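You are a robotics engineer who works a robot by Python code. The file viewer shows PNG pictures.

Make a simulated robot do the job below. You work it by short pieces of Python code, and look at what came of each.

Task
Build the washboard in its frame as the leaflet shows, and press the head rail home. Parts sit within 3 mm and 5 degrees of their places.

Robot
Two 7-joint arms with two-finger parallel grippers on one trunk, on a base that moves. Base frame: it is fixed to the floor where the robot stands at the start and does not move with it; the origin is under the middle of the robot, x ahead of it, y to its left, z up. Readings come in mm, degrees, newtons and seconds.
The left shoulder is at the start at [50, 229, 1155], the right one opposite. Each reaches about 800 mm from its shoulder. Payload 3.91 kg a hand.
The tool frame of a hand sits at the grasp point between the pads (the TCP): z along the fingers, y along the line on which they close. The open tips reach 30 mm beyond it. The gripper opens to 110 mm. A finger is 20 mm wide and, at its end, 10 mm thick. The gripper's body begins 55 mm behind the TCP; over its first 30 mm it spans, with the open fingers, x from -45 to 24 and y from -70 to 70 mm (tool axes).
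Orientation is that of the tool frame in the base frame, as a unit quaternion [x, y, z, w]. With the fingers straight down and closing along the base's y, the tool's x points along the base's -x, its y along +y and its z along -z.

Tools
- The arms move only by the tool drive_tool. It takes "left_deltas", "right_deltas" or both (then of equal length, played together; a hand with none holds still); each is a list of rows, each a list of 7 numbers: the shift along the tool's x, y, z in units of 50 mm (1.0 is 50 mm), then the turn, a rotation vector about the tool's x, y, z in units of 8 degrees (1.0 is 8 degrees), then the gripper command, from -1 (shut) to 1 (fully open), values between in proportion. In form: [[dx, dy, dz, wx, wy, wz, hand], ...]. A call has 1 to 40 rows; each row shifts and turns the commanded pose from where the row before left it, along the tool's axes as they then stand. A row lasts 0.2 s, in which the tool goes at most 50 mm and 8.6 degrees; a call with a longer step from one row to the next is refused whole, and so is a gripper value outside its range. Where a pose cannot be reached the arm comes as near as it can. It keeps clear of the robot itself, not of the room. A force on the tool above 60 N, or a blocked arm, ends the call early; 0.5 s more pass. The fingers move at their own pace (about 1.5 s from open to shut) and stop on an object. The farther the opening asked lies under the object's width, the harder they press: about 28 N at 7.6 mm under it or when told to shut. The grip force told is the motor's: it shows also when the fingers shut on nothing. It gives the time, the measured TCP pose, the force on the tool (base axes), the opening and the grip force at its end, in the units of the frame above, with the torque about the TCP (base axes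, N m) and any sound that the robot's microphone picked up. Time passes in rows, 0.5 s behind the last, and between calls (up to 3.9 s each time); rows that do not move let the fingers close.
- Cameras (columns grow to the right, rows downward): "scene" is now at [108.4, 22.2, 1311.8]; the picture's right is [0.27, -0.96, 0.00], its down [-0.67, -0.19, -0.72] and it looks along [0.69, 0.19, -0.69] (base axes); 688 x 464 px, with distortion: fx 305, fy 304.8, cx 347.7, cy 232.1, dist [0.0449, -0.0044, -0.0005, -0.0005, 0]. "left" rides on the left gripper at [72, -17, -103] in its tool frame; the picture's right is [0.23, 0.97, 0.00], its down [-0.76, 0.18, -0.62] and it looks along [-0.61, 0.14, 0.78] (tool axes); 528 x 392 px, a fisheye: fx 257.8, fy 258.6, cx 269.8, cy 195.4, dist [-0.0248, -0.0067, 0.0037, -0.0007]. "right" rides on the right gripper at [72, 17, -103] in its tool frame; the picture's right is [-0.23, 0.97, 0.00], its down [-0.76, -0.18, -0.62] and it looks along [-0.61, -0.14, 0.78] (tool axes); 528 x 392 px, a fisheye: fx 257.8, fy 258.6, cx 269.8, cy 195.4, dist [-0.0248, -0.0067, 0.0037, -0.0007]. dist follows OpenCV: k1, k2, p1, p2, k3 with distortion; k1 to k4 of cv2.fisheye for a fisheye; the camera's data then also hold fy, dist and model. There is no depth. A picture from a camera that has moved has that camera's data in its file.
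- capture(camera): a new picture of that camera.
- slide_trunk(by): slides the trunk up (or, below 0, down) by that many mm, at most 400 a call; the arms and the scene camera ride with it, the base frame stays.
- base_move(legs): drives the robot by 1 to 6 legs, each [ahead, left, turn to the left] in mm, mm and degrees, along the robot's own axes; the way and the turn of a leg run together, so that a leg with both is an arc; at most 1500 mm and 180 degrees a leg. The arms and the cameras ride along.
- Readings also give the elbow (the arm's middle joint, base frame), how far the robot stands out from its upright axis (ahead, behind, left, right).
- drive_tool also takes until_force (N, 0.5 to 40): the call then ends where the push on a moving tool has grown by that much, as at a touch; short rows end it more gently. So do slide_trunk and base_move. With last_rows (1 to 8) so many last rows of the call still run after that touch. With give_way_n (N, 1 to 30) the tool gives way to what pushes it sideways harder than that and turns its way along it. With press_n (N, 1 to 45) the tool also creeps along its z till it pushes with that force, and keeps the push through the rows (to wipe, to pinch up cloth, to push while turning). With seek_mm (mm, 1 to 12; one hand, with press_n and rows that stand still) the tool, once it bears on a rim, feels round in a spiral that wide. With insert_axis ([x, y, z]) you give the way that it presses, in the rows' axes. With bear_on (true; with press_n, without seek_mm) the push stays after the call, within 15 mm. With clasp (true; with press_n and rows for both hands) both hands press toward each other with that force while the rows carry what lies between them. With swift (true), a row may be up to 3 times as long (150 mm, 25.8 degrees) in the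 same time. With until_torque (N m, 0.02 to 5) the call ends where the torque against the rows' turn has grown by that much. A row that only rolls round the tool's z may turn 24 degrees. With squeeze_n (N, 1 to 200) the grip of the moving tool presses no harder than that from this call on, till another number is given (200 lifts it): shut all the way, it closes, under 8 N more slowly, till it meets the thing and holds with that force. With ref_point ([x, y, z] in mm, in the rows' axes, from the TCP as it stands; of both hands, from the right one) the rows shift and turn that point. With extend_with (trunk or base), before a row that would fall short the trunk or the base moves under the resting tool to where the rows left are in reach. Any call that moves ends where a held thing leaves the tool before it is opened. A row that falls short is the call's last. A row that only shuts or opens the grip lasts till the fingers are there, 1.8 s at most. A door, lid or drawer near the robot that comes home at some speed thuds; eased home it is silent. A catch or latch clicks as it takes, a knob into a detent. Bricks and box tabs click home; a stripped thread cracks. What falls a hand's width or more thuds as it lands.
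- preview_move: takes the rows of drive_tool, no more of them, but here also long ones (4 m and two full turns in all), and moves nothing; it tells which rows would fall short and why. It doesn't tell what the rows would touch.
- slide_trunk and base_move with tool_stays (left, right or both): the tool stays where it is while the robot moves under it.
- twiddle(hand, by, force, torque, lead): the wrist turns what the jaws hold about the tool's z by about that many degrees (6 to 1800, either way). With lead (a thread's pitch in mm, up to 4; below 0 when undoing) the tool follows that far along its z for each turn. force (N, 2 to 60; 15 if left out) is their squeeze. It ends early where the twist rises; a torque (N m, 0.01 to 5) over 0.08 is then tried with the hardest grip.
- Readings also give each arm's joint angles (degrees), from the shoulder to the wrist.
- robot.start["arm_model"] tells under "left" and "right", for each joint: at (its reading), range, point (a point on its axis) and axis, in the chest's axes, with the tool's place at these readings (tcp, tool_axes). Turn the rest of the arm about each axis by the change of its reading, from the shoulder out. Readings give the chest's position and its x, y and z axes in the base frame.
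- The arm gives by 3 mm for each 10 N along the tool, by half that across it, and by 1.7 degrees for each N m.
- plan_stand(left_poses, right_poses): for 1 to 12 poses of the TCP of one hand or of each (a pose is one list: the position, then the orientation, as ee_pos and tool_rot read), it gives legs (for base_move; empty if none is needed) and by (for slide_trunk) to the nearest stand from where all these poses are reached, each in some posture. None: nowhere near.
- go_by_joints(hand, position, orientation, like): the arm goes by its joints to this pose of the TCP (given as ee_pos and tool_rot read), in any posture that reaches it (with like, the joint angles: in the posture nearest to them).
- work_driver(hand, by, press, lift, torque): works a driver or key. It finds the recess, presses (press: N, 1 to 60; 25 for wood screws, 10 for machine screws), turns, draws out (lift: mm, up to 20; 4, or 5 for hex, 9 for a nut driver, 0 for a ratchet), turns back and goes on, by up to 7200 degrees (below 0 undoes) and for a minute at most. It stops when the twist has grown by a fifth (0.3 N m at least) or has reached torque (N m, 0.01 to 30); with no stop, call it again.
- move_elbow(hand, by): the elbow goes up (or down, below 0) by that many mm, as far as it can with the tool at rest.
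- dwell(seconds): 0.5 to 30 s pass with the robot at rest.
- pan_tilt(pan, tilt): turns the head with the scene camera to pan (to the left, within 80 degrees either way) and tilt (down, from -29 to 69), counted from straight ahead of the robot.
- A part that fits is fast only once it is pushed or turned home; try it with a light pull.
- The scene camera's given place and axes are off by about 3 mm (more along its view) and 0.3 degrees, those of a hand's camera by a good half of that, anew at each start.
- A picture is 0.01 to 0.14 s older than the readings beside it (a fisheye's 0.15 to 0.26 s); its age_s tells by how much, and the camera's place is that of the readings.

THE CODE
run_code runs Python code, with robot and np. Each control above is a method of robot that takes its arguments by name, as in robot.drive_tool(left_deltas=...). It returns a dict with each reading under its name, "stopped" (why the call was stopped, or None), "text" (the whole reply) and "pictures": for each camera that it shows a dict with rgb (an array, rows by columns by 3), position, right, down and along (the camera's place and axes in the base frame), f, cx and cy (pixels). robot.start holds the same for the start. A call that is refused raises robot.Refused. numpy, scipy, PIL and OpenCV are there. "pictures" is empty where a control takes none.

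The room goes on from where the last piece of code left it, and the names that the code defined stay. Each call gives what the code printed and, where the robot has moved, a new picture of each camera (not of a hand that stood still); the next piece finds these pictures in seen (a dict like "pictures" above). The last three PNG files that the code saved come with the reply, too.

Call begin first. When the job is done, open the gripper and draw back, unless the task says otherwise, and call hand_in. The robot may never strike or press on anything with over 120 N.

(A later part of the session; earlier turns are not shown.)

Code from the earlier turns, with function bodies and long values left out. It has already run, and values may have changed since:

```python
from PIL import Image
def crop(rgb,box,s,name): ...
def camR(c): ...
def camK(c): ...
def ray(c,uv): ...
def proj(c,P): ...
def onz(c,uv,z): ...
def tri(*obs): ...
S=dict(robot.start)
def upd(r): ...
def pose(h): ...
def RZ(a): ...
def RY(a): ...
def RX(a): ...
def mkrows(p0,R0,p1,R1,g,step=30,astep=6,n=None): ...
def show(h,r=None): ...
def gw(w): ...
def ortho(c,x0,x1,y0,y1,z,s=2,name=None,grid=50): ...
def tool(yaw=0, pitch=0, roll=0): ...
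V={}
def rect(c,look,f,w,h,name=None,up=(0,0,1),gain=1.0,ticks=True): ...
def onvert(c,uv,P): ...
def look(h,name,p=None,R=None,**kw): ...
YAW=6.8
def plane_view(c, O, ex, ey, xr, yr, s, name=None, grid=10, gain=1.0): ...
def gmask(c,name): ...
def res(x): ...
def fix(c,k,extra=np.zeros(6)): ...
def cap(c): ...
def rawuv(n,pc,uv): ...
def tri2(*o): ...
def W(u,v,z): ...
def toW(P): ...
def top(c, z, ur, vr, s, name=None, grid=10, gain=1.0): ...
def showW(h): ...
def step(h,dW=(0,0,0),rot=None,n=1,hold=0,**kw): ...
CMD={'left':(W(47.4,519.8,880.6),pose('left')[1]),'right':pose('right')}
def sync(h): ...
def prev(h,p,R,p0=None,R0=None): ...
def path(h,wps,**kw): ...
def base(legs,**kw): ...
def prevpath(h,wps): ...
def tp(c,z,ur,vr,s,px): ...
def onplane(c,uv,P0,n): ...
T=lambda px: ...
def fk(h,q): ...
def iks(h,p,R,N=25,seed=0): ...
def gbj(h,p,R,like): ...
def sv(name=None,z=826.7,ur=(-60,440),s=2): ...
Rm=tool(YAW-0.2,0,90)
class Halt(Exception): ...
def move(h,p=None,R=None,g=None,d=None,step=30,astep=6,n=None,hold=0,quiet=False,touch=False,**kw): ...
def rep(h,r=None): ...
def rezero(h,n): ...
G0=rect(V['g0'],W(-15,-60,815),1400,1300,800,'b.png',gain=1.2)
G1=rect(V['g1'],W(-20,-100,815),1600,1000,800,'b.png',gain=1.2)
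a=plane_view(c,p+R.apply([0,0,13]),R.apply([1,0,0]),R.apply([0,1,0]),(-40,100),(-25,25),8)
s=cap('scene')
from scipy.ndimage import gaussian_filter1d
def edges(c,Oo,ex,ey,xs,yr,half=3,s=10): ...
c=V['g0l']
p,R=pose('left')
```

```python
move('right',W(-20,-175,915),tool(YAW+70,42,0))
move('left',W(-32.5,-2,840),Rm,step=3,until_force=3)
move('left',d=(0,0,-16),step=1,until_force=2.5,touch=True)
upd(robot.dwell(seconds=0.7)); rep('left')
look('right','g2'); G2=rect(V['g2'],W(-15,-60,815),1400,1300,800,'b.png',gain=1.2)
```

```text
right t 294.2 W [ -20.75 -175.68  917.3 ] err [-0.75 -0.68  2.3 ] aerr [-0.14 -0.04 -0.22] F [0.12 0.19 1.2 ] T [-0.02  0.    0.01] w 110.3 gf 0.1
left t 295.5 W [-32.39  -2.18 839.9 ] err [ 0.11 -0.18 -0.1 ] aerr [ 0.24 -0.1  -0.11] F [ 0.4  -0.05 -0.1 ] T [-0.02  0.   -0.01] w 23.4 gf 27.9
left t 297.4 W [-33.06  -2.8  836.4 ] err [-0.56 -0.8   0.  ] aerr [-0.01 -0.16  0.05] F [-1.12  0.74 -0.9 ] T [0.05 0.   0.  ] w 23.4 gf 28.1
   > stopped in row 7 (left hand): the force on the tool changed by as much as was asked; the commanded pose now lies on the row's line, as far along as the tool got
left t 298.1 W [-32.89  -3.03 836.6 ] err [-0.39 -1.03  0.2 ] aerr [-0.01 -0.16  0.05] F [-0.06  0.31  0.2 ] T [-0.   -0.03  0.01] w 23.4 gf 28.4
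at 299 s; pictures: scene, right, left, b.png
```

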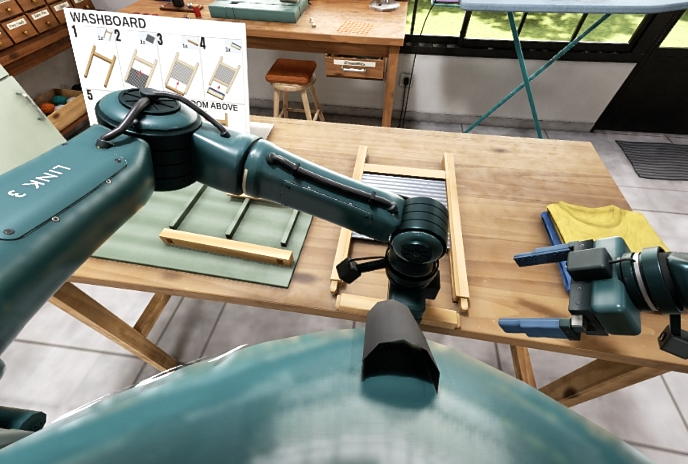

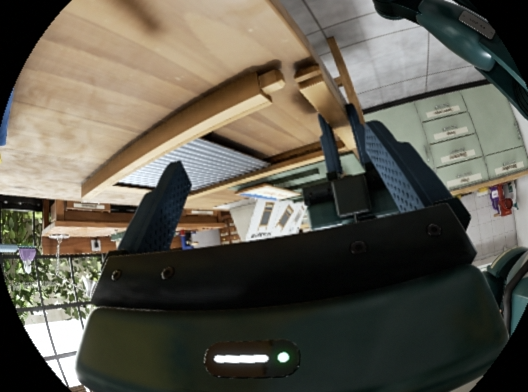

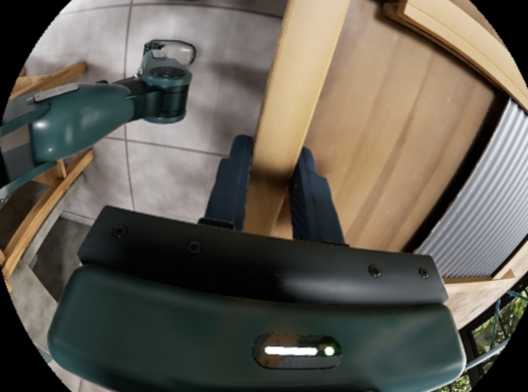

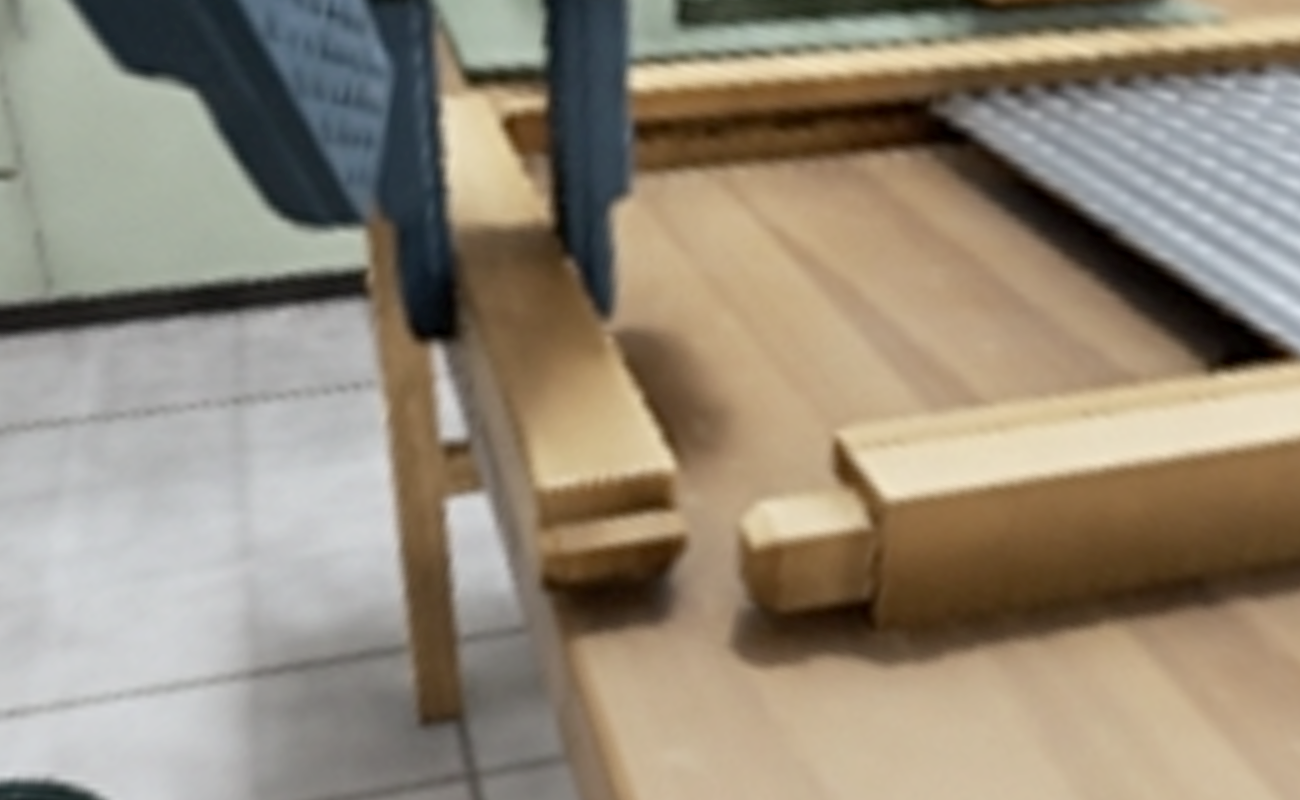

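```python
move('left',d=(0,0,-2),n=4,hold=5,until_force=8,touch=True)
p,R=CMD['left']
path('left',[(p,R,gw(w)) for w in (20,26,29,29,29,29)])
look('right','g2'); G2=rect(V['g2'],W(-15,-60,815),1400,1300,800,'b.png',gain=1.2)
c=cap('left'); p,R=pose('left')
e=edges(c,p+R.apply([0,0,11]),R.apply([1,0,0]),R.apply([0,1,0]),[25,40,55,70,80],(-20,16))
```

```text
left t 300.6 W [-33.26  -1.88 836.  ] err [-0.76  0.12  1.6 ] aerr [-0.34 -0.3   0.05] F [0.79 0.71 2.1 ] T [-0.28  0.04  0.03] w 23.4 gf 28.1
left t 302.2 W [-33.51  -1.44 835.5 ] err [-1.01  0.56  1.1 ] aerr [-0.09 -0.08 -0.11] F [ 0.3  -0.04 -0.3 ] T [ 0.01 -0.    0.03] w 29.4 gf 0.0
25 [(-11.4, 47), (-10.0, 87), (11.3, 25), (12.7, 114)]
40 [(-10.1, 89), (11.4, 24), (12.7, 111)]
55 [(-10.2, 66), (12.7, 104)]
70 [(-11.1, 42), (-10.2, 51), (-8.8, 32), (12.7, 97)]
80 [(-11.4, 110), (-10.5, 76), (-8.8, 32), (12.7, 72)]
at 303 s; pictures: scene, left, b.png
```

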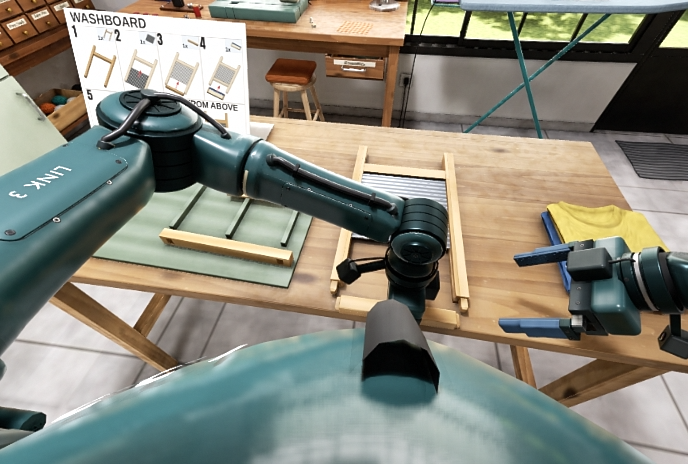

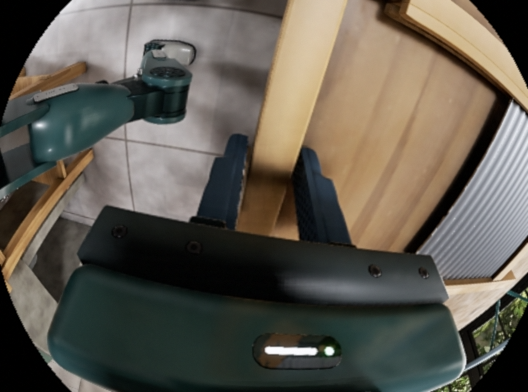

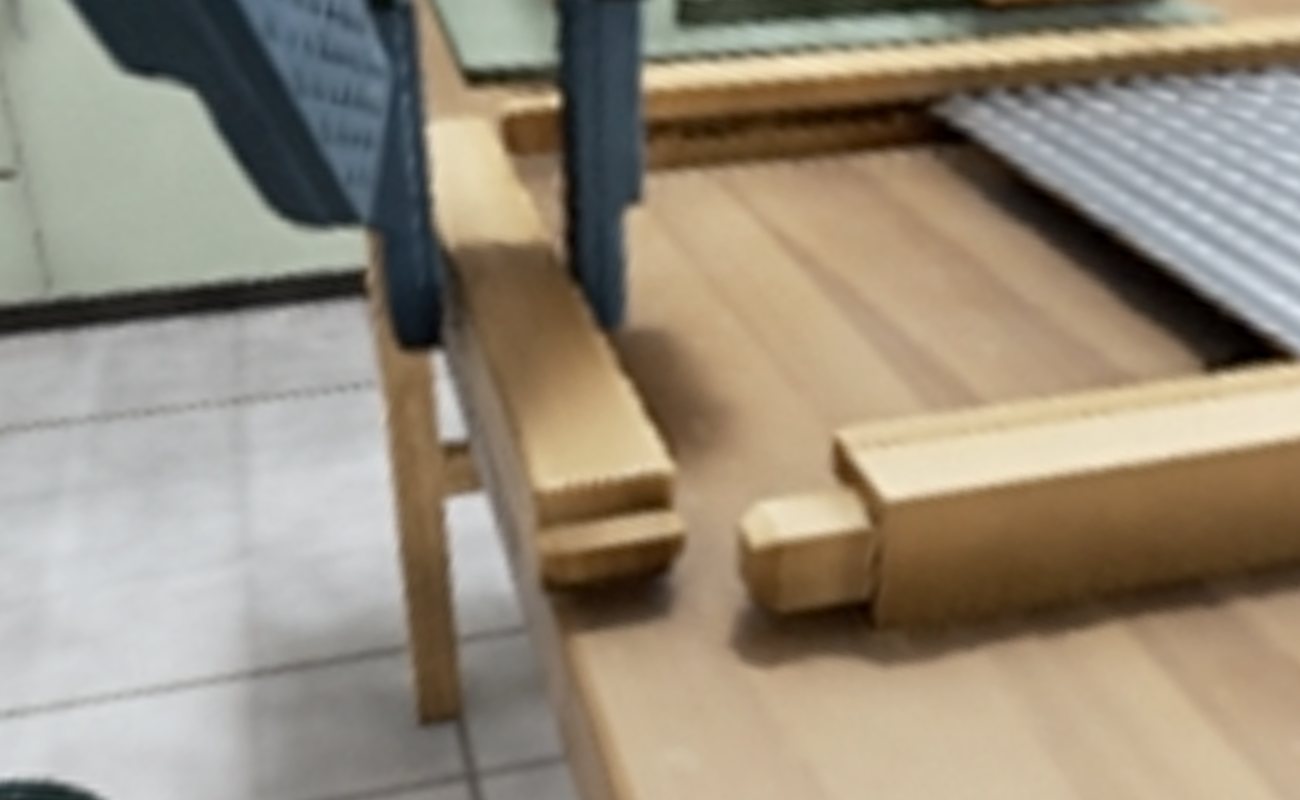

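```python
p,R=CMD['left']
path('left',[(p,R,gw(w)) for w in (25,20,10,0,0,0)])
move('left',d=(4,0,1.7),n=3,hold=3)
look('right','g3'); G3=rect(V['g3'],W(-15,-60,815),1400,1300,800,'b.png',gain=1.2)
s=cap('scene'); top(s,824,(-80,60),(-150,150),4,'a.png',10);
```

```text
left t 304.4 W [-31.85  -1.94 834.5 ] err [0.65 0.06 0.1 ] aerr [-0.09 -0.08 -0.11] F [0.08 0.7  1.  ] T [-0.01  0.02 -0.04] w 23.4 gf 27.9
left t 305.7 W [-29.74  -1.09 835.8 ] err [-1.24  0.91 -0.3 ] aerr [-0.09 -0.08 -0.11] F [ 0.23  0.27 -1.  ] T [ 0.01  0.01 -0.02] w 23.4 gf 27.5
at 306 s; pictures: scene, left, b.png, a.png
```

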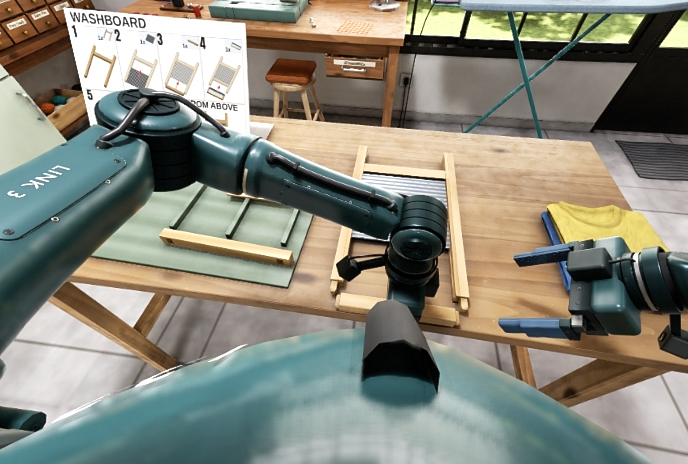

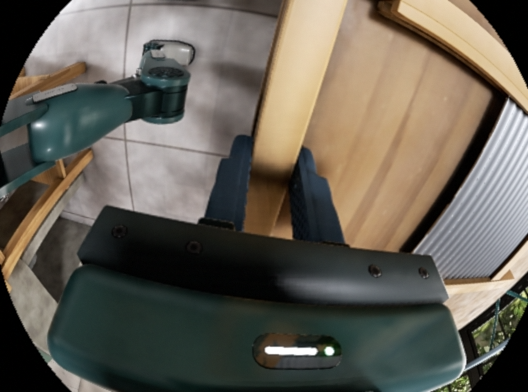

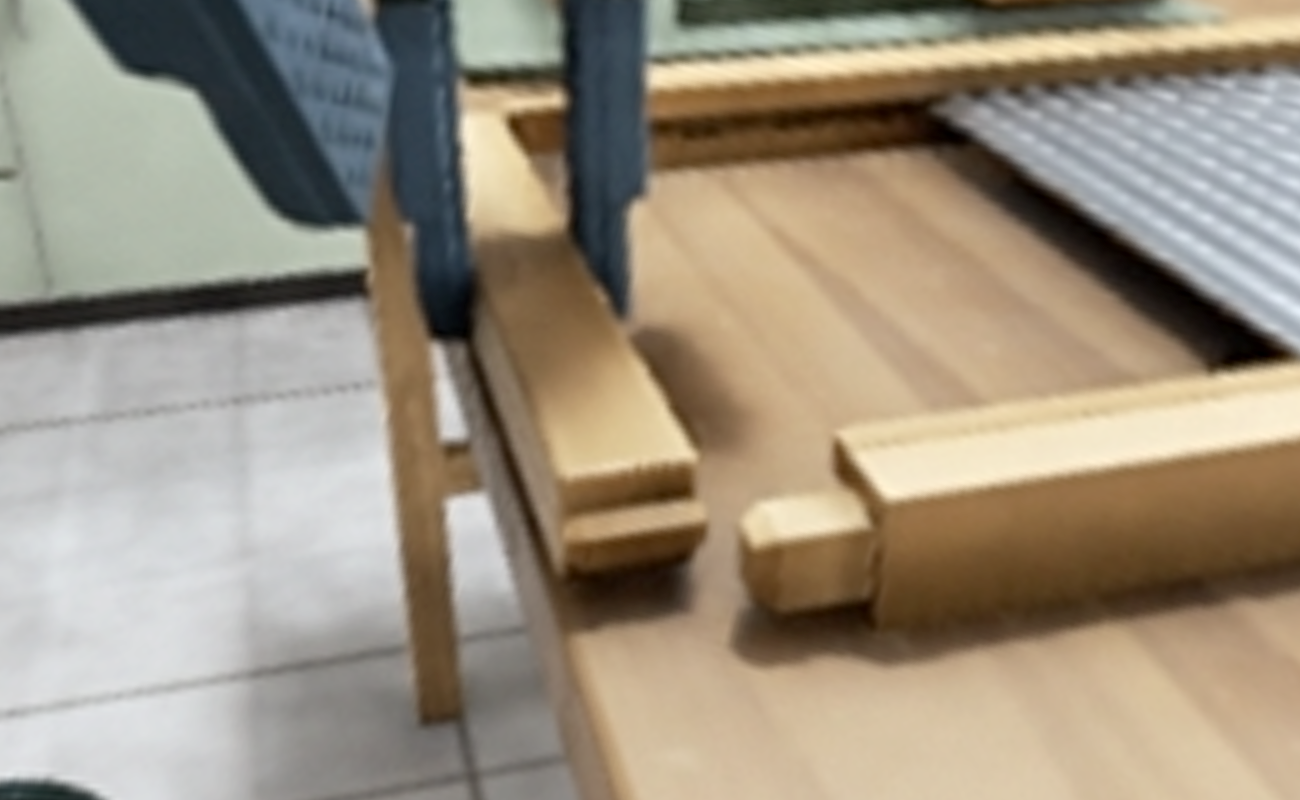

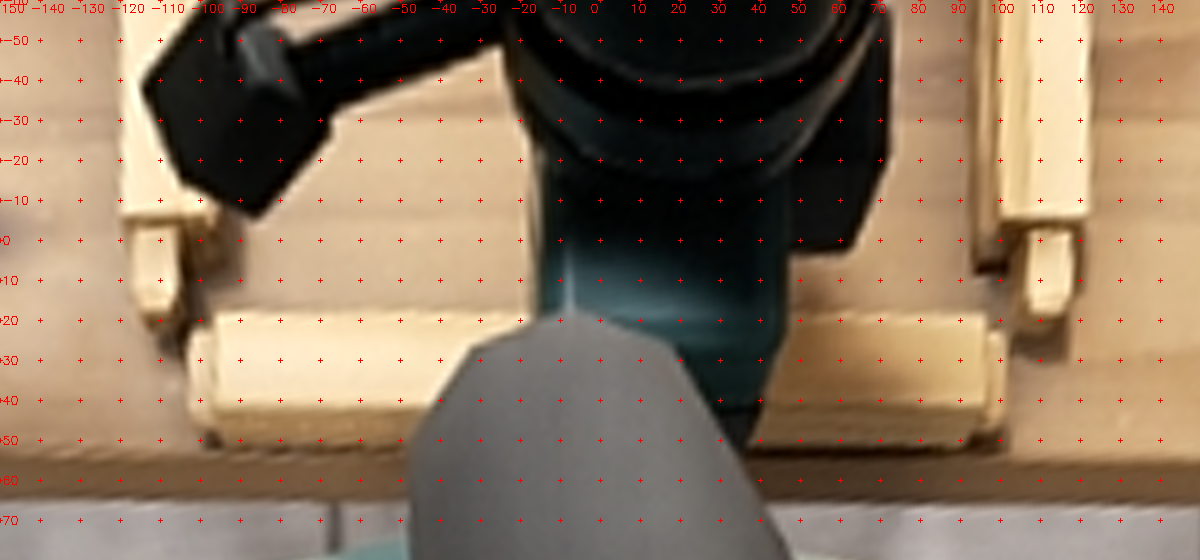

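```python
move('left',d=(6,-1.2,0),n=3,until_force=3,touch=True)
move('left',d=(14,0,0),step=1.5,until_force=3,touch=True,hold=3)
look('right','g3'); G3=rect(V['g3'],W(-5,-60,815),1400,1300,600,'a.png',gain=1.2)
move('left',d=(22,0,0),step=1.5,until_force=3,touch=True,hold=3)
look('right','g3'); G3=rect(V['g3'],W(-5,-60,815),1400,1300,600,'b.png',gain=1.2)
```

```text
left t 307.4 W [-23.19  -3.58 835.8 ] err [-0.69 -0.38 -0.3 ] aerr [-0.25 -0.07 -0.11] F [ 0.09 -0.11 -0.5 ] T [-0.02  0.01  0.01] w 23.4 gf 27.2
left t 310.1 W [ -9.67  -2.57 835.  ] err [-1.17  0.63 -1.1 ] aerr [-0.09 -0.08 -0.11] F [0.13 1.09 0.2 ] T [ 0.02  0.01 -0.01] w 23.4 gf 27.1
left t 312.7 W [ -0.34  -3.69 835.3 ] err [-0.   -0.49 -0.8 ] aerr [-0.09 -0.08 -0.11] F [-0.79  0.09 -0.8 ] T [-0.02  0.02  0.  ] w 23.4 gf 27.4
   > stopped in row 8 (left hand): the force on the tool changed by as much as was asked; the commanded pose now lies on the row's line, as far along as the tool got
at 313 s; pictures: scene, left, a.png, b.png
```

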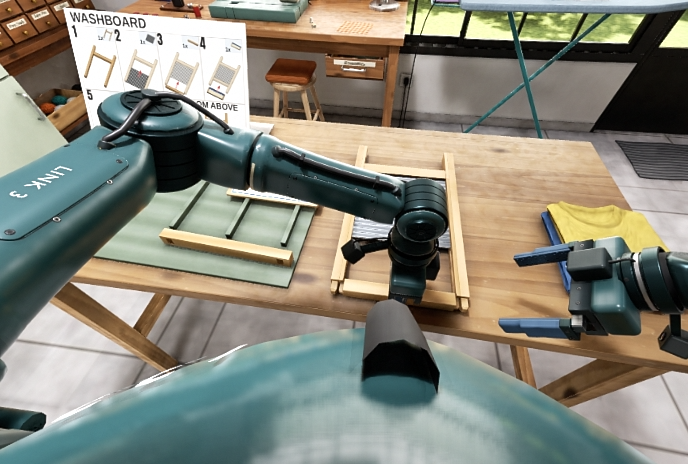

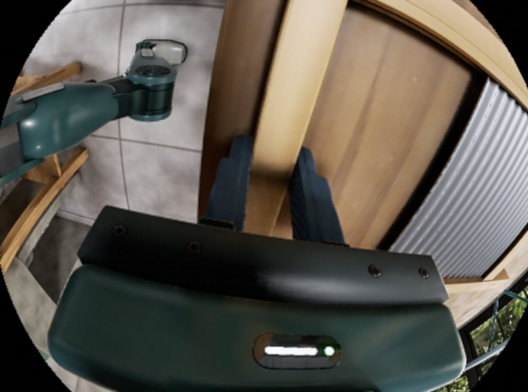

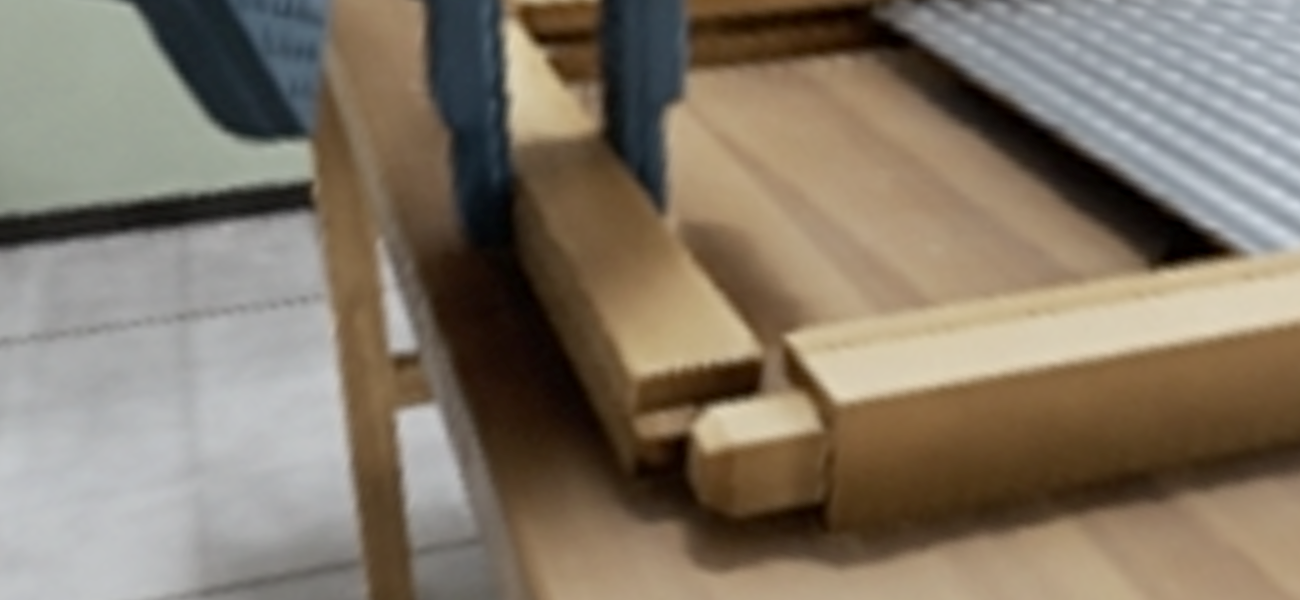

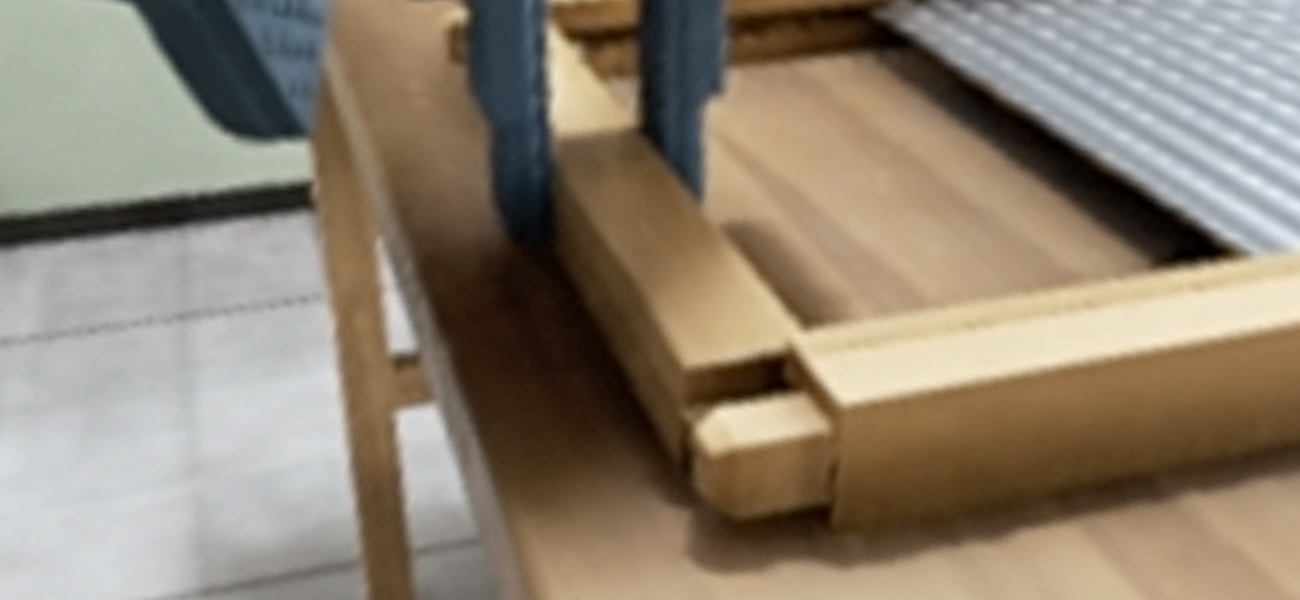

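```python
s=cap('scene'); a=top(s,825,(-50,60),(-150,150),4,None,10)
move('left',d=(2.5,0,0),n=3,until_force=6,touch=True,hold=6)
s=cap('scene'); b=top(s,825,(-50,60),(-150,150),4,None,10)
Image.fromarray(np.vstack([a,b])).save('a.png')
look('right','g3'); G3=rect(V['g3'],W(-5,-60,815),1400,1300,600,'b.png',gain=1.2); rep('left')
```

```text
left t 315.3 W [  2.09  -3.57 835.  ] err [-0.07 -0.37 -1.1 ] aerr [-0.25 -0.07 -0.11] F [ 0.52 -0.67 -0.6 ] T [-0.02 -0.03  0.  ] w 23.4 gf 27.5
left t 315.9 W [  2.09  -3.57 835.  ] err [-0.07 -0.37 -1.1 ] aerr [-0.25 -0.07 -0.11] F [-0.25 -0.37  0.4 ] T [-0.   -0.03 -0.02] w 23.4 gf 27.5
at 316 s; pictures: scene, a.png, b.png
```

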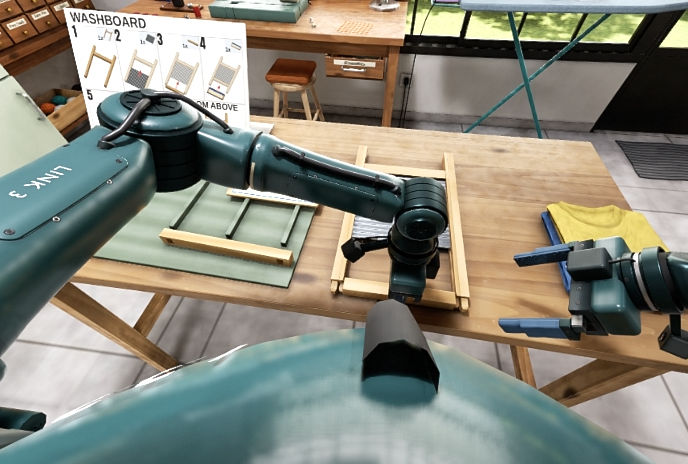

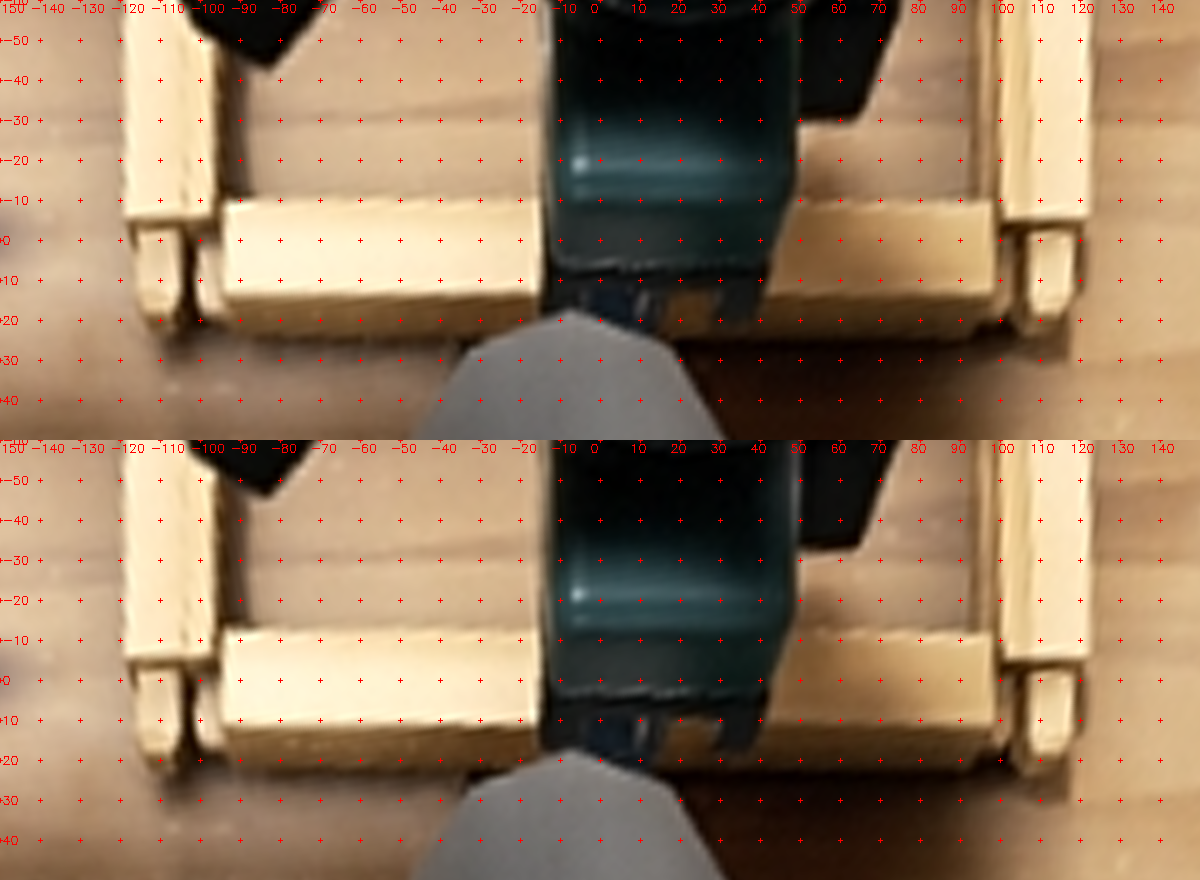

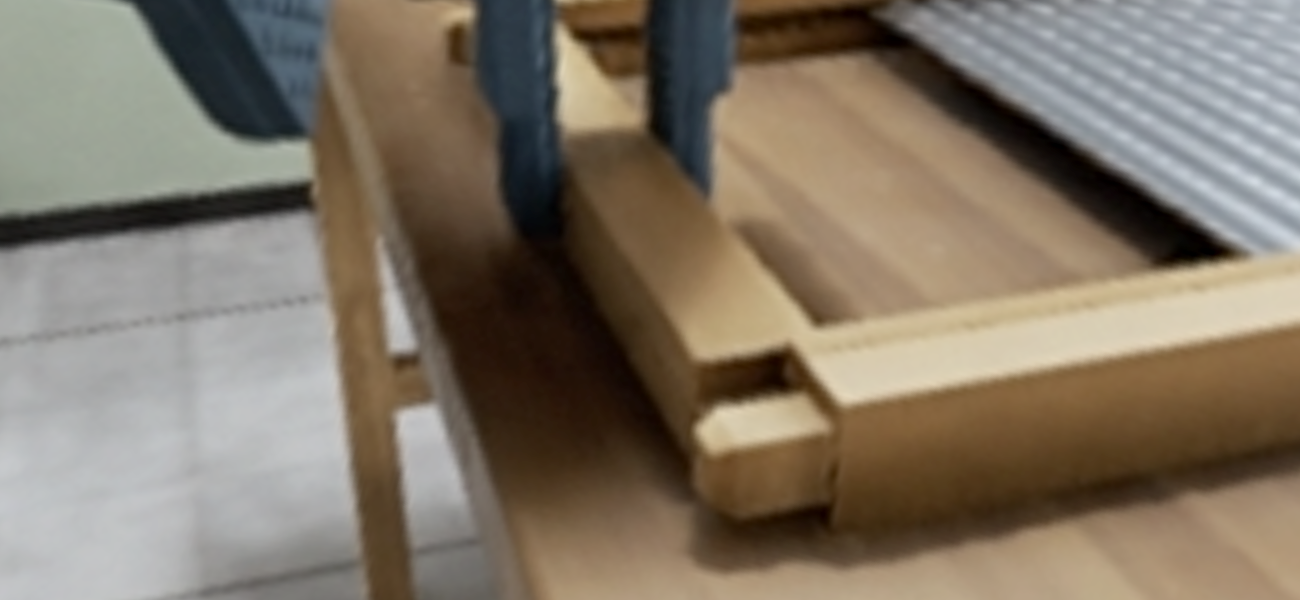

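```python
move('left',d=(20,0.5,0.3),step=2,until_force=4,touch=True,hold=4)
look('right','g3'); G3=rect(V['g3'],W(15,-60,815),1400,1300,600,'a.png',gain=1.2)
if not S['stopped']:
    move('left',W(78,toW(CMD['left'][0])[1]-0.2,CMD['left'][0][2]),step=2.5,until_force=4,touch=True,hold=4)
look('right','g3'); G3=rect(V['g3'],W(15,-60,815),1400,1300,600,'b.png',gain=1.2)
```

```text
left t 319.1 W [ 21.71  -2.89 835.5 ] err [-0.45 -0.19 -0.9 ] aerr [-0.09 -0.08 -0.11] F [-0.02 -0.2  -1.4 ] T [-0.01  0.03  0.02] w 23.4 gf 27.5
left t 321.2 W [ 28.85  -2.13 836.6 ] err [0.   0.59 0.2 ] aerr [-0.25 -0.07 -0.11] F [ 0.71  0.92 -0.3 ] T [ 0.09 -0.01  0.  ] w 23.4 gf 27.5
   > stopped in row 5 (left hand): the force on the tool changed by as much as was asked; the commanded pose now lies on the row's line, as far along as the tool got
at 322 s; pictures: scene, left, a.png, b.png
```

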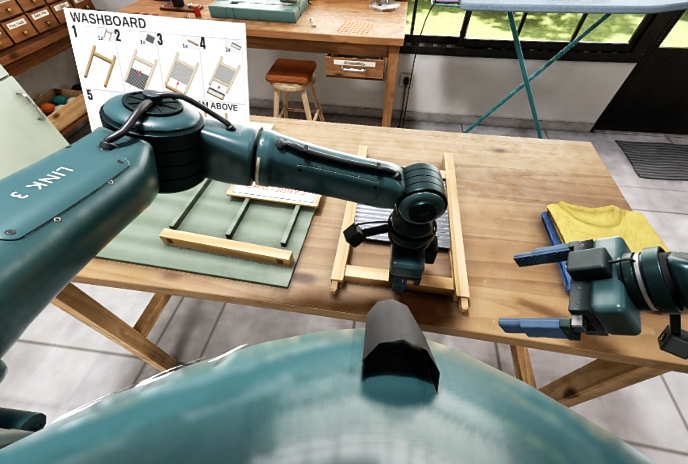

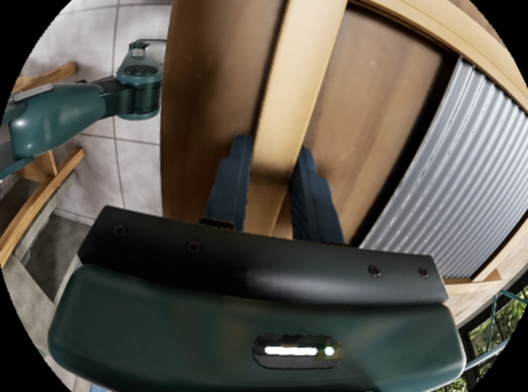

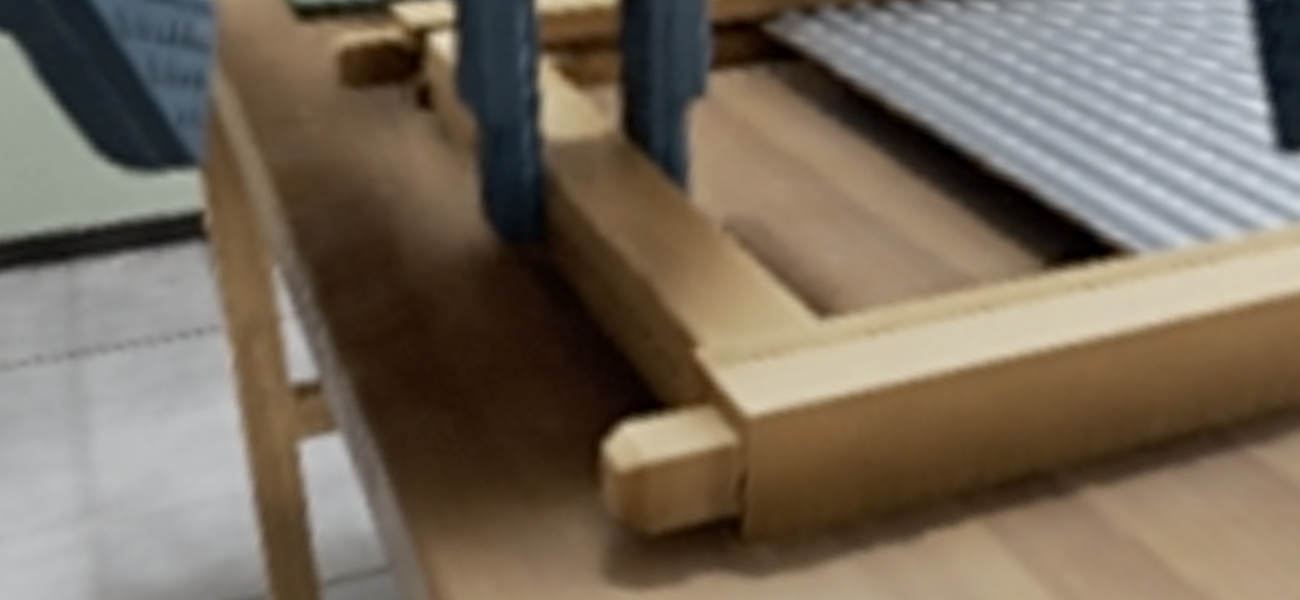

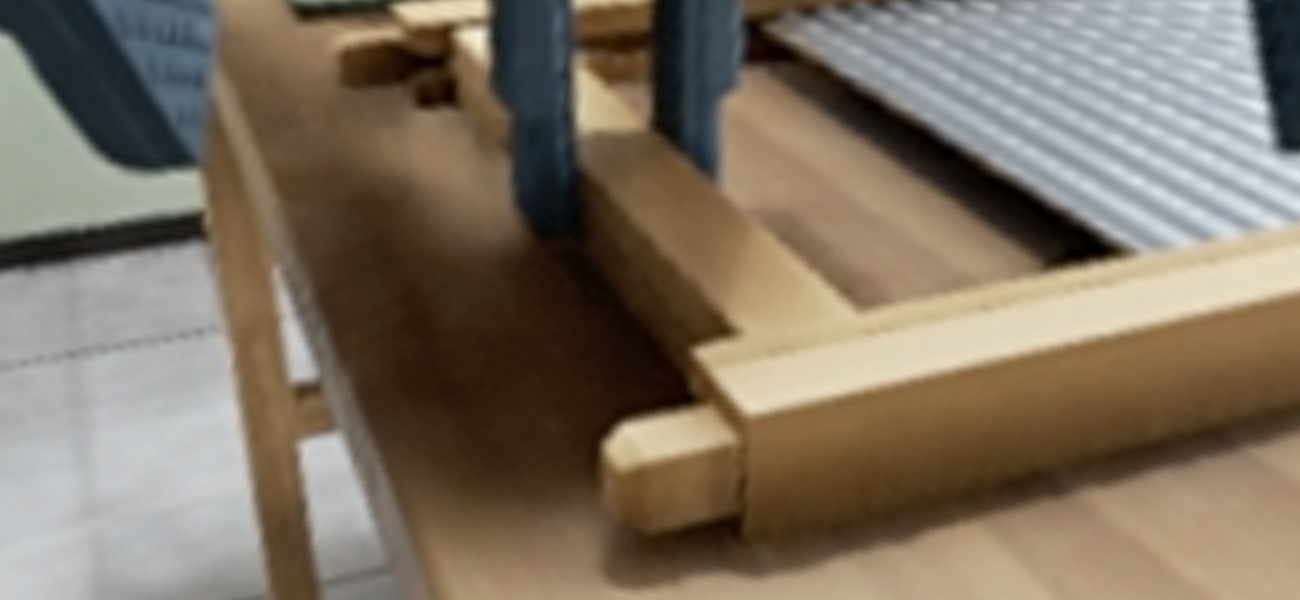

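```python
move('left',W(78,toW(CMD['left'][0])[1]-0.2,CMD['left'][0][2]+0.2),step=2.5,until_force=6,touch=True,hold=4)
look('right','g3'); G3=rect(V['g3'],W(15,-60,815),1400,1300,600,'b.png',gain=1.2)
```

```text
left t 325.5 W [ 65.41  -2.97 836.  ] err [ 0.   -0.09 -0.55] aerr [-0.09 -0.08 -0.11] F [0.22 0.17 0.7 ] T [-0.01  0.01 -0.04] w 23.4 gf 28.1
   > stopped in row 16 (left hand): the force on the tool changed by as much as was asked; the commanded pose now lies on the row's line, as far along as the tool got
at 326 s; pictures: scene, left, b.png
```

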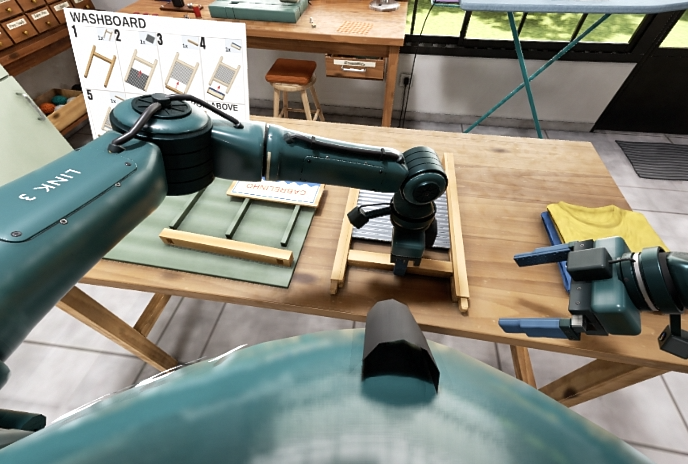

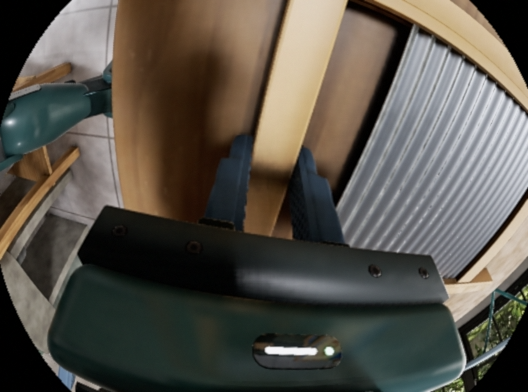

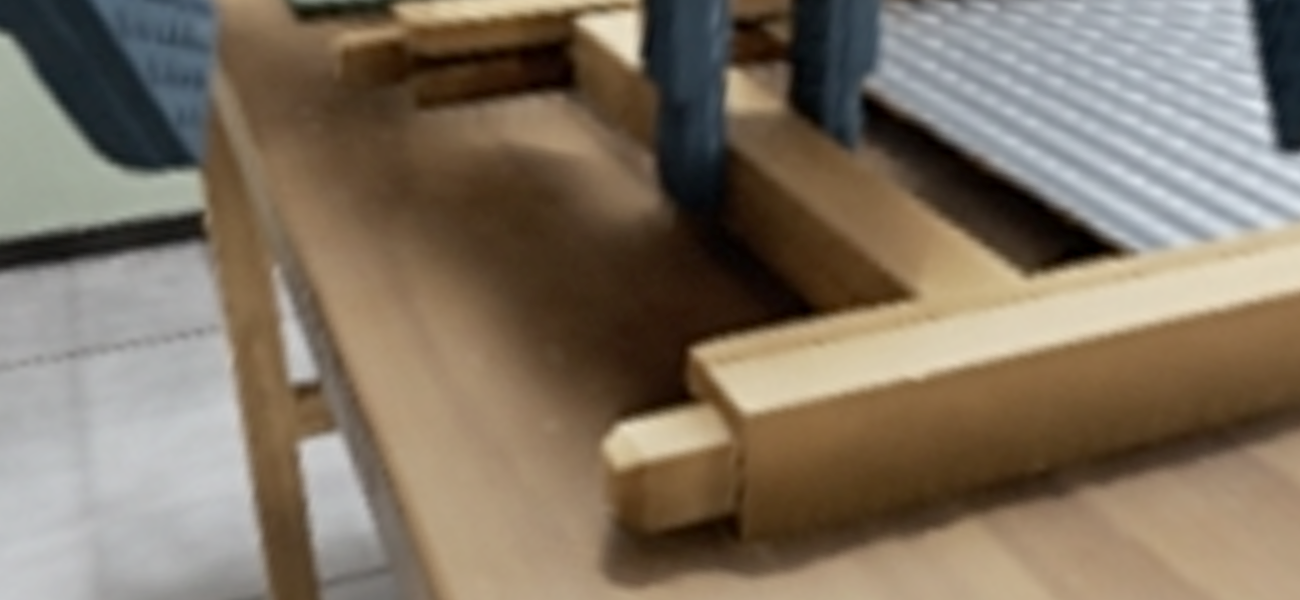

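```python
p,R=CMD['left']
path('left',[(p,R,gw(w)) for w in (24,30,36,36)])
move('left',d=(0,0,40),step=8)
move('right',W(-20,-230,930),tool(YAW+70,42,0))
Rpush=tool(YAW-0.2,10,0)
move('left',W(25,-1,890),Rpush,g=1.0)
move('left',W(25,-1,850),Rpush,step=8,until_force=5)
move('left',W(25,-1,838),Rpush,step=4,until_force=5)
a=sv(ur=(-40,160),s=4)
move('left',W(68,-1.2,838),Rpush,step=3,until_force=5,touch=True,hold=3)
b=sv(ur=(-40,160),s=4)
Image.fromarray(np.vstack([a[100:],b[100:]])).save('a.png')
```

```text
left t 327.2 W [ 65.09  -3.13 836.  ] err [-0.32 -0.26 -0.55] aerr [-0.09 -0.08 -0.11] F [0.07 0.6  0.2 ] T [ 0.01 -0.02  0.05] w 35.9 gf 0.1
left t 328.6 W [ 64.64  -2.67 875.8 ] err [-0.77  0.2  -0.75] aerr [-0.25 -0.07 -0.11] F [-0.56  0.37 -0.4 ] T [ 0.    0.02 -0.01] w 35.9 gf 0.0
right t 329.5 W [ -22.48 -230.76  932.1 ] err [-2.48 -0.76  2.1 ] aerr [-0.14 -0.04 -0.22] F [-0.16 -0.48 -0.3 ] T [-0.01 -0.01 -0.02] w 110.3 gf 0.2
left t 333.2 W [ 24.63  -1.22 888.2 ] err [-0.37 -0.22 -1.8 ] aerr [-0.14 -0.11  0.18] F [-0.15  0.42  0.8 ] T [-0.   -0.02  0.01] w 109.8 gf 0.0
left t 335.2 W [ 24.81  -0.54 847.3 ] err [-0.19  0.46 -2.7 ] aerr [-0.11 -0.1  -0.17] F [ 0.56  0.44 -1.  ] T [0.   0.01 0.02] w 109.8 gf 0.0
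left t 336.2 W [ 25.25  -1.1  837.7 ] err [ 0.25 -0.1  -0.3 ] aerr [-0.11 -0.1  -0.17] F [ 0.47 -0.26  0.2 ] T [ 0.05 -0.02 -0.01] w 109.8 gf 0.0
left t 340.0 W [ 66.65  -1.   836.4 ] err [-1.35  0.2  -1.6 ] aerr [-0.11 -0.1  -0.17] F [ 0.01  0.1  -0.4 ] T [ 0.01 -0.   -0.02] w 109.8 gf 0.1
at 340 s; pictures: scene, right, left, a.png
```

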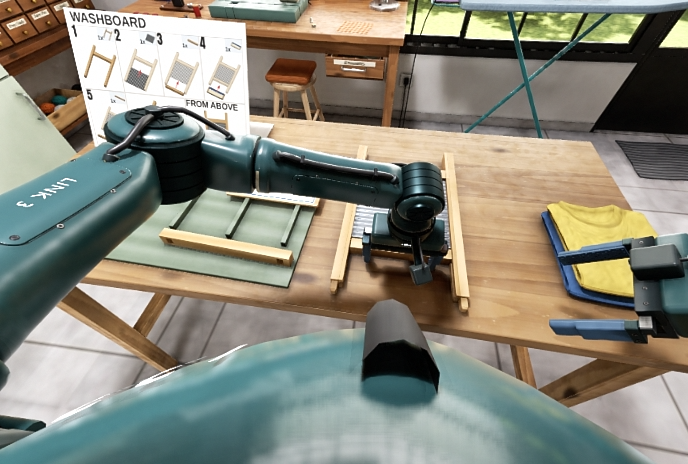

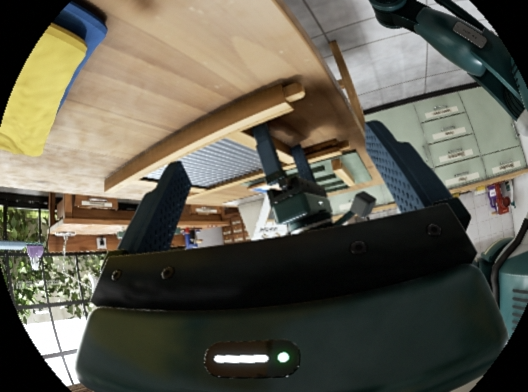

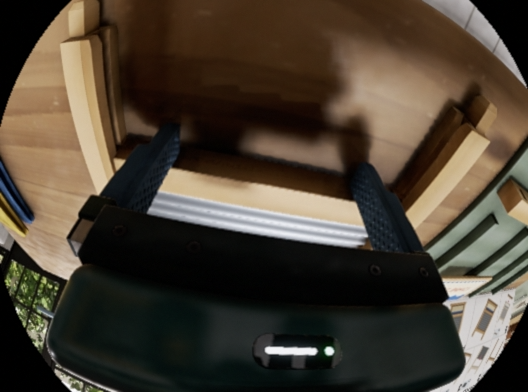

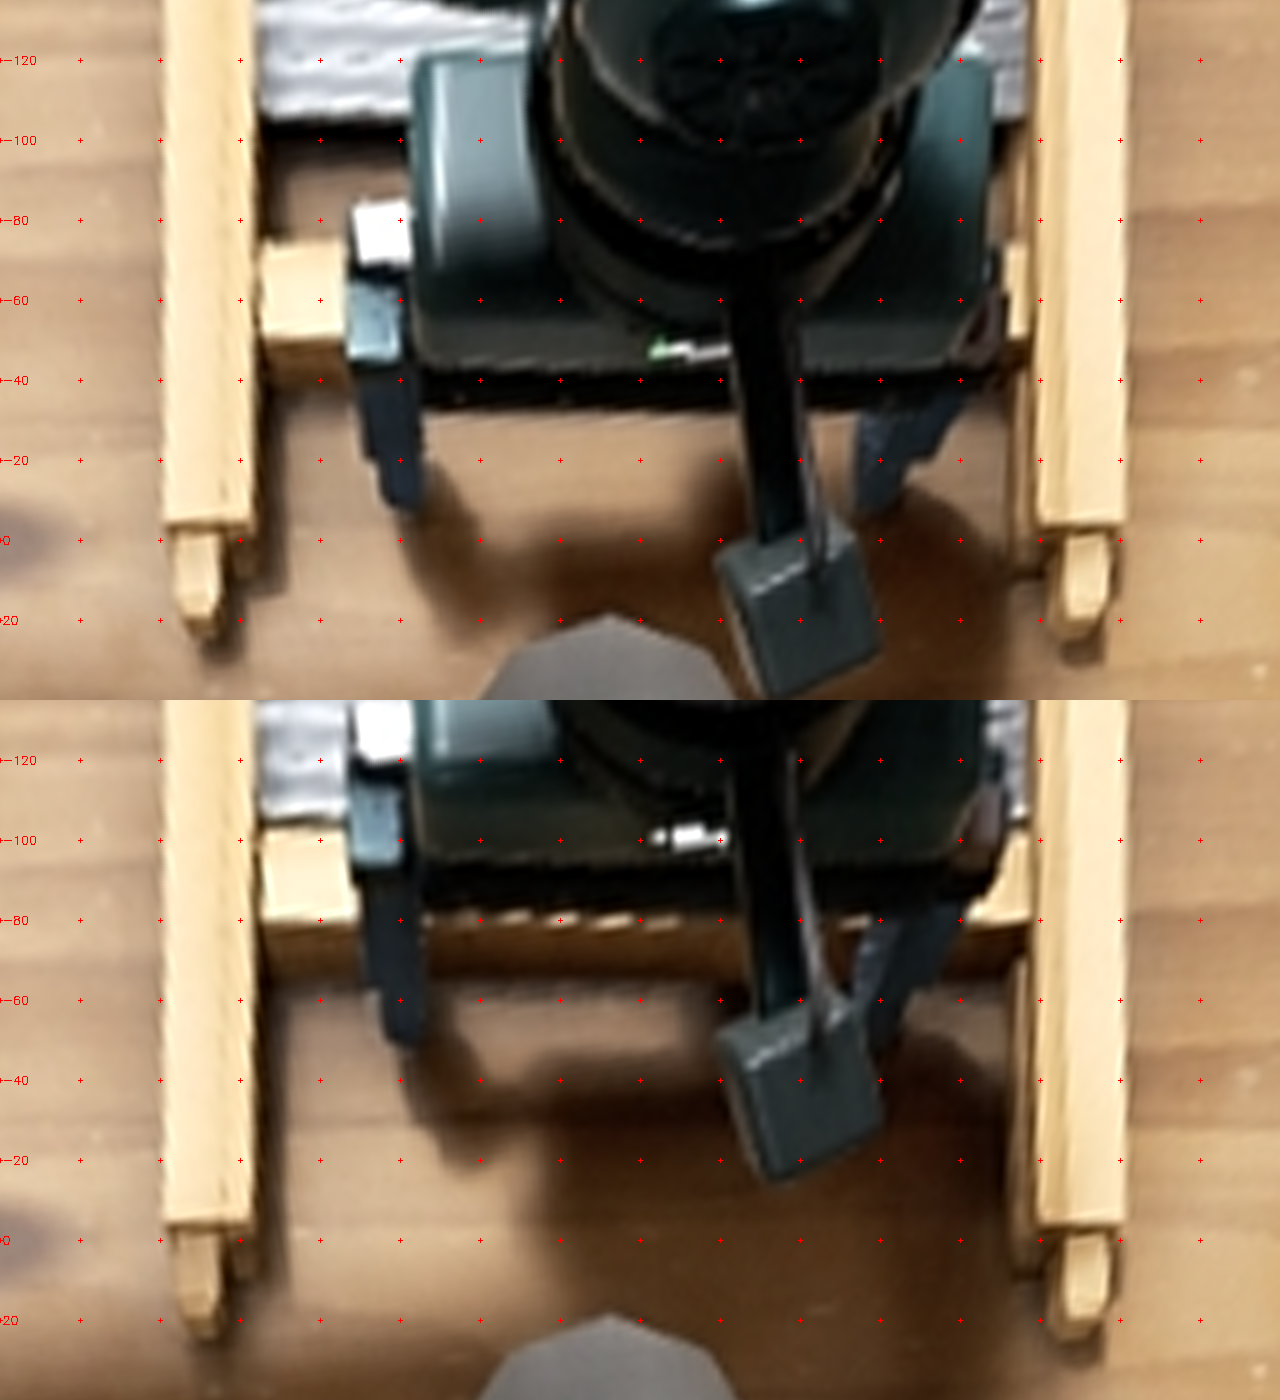

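```python
a=sv(ur=(-40,160),s=4)
move('left',W(77.5,-1.2,838),Rpush,step=1.2,until_force=5,touch=True,hold=3)
b=sv(ur=(-40,160),s=4)
move('left',d=(-8,0,0),step=4)
move('left',d=(0,0,60),step=15)
look('left','n0',W(60,0,950),tool(YAW,15,0))
Image.fromarray(np.vstack([a[400:],b[400:]])).save('a.png')
top(V['n0'],816,(-30,200),(-140,140),4,'b.png',10);
```

```text
left t 342.4 W [ 76.96   0.19 836.2 ] err [-0.54  1.39 -1.8 ] aerr [-0.1   0.01 -0.17] F [-1.59  0.19 -0.4 ] T [0.01 0.06 0.01] w 109.8 gf 0.0
left t 343.3 W [ 70.06  -1.1  837.3 ] err [ 0.56  0.1  -0.7 ] aerr [-0.12 -0.23 -0.16] F [ 0.01  0.1  -0.7 ] T [-0.04 -0.02 -0.01] w 109.8 gf 0.1
left t 344.4 W [ 69.5    0.07 897.9 ] err [-0.    1.27 -0.1 ] aerr [-0.11 -0.23 -0.28] F [-0.09  0.11  0.5 ] T [0.   0.03 0.01] w 109.8 gf 0.1
left t 345.2 W [ 61.1    1.48 949.6 ] err [ 1.1   1.48 -0.4 ] aerr [ 0.23 -0.22  0.17] F [2.01 0.77 0.6 ] T [ 0.02  0.03 -0.01] w 109.8 gf 0.1
at 346 s; pictures: scene, left, a.png, b.png
```

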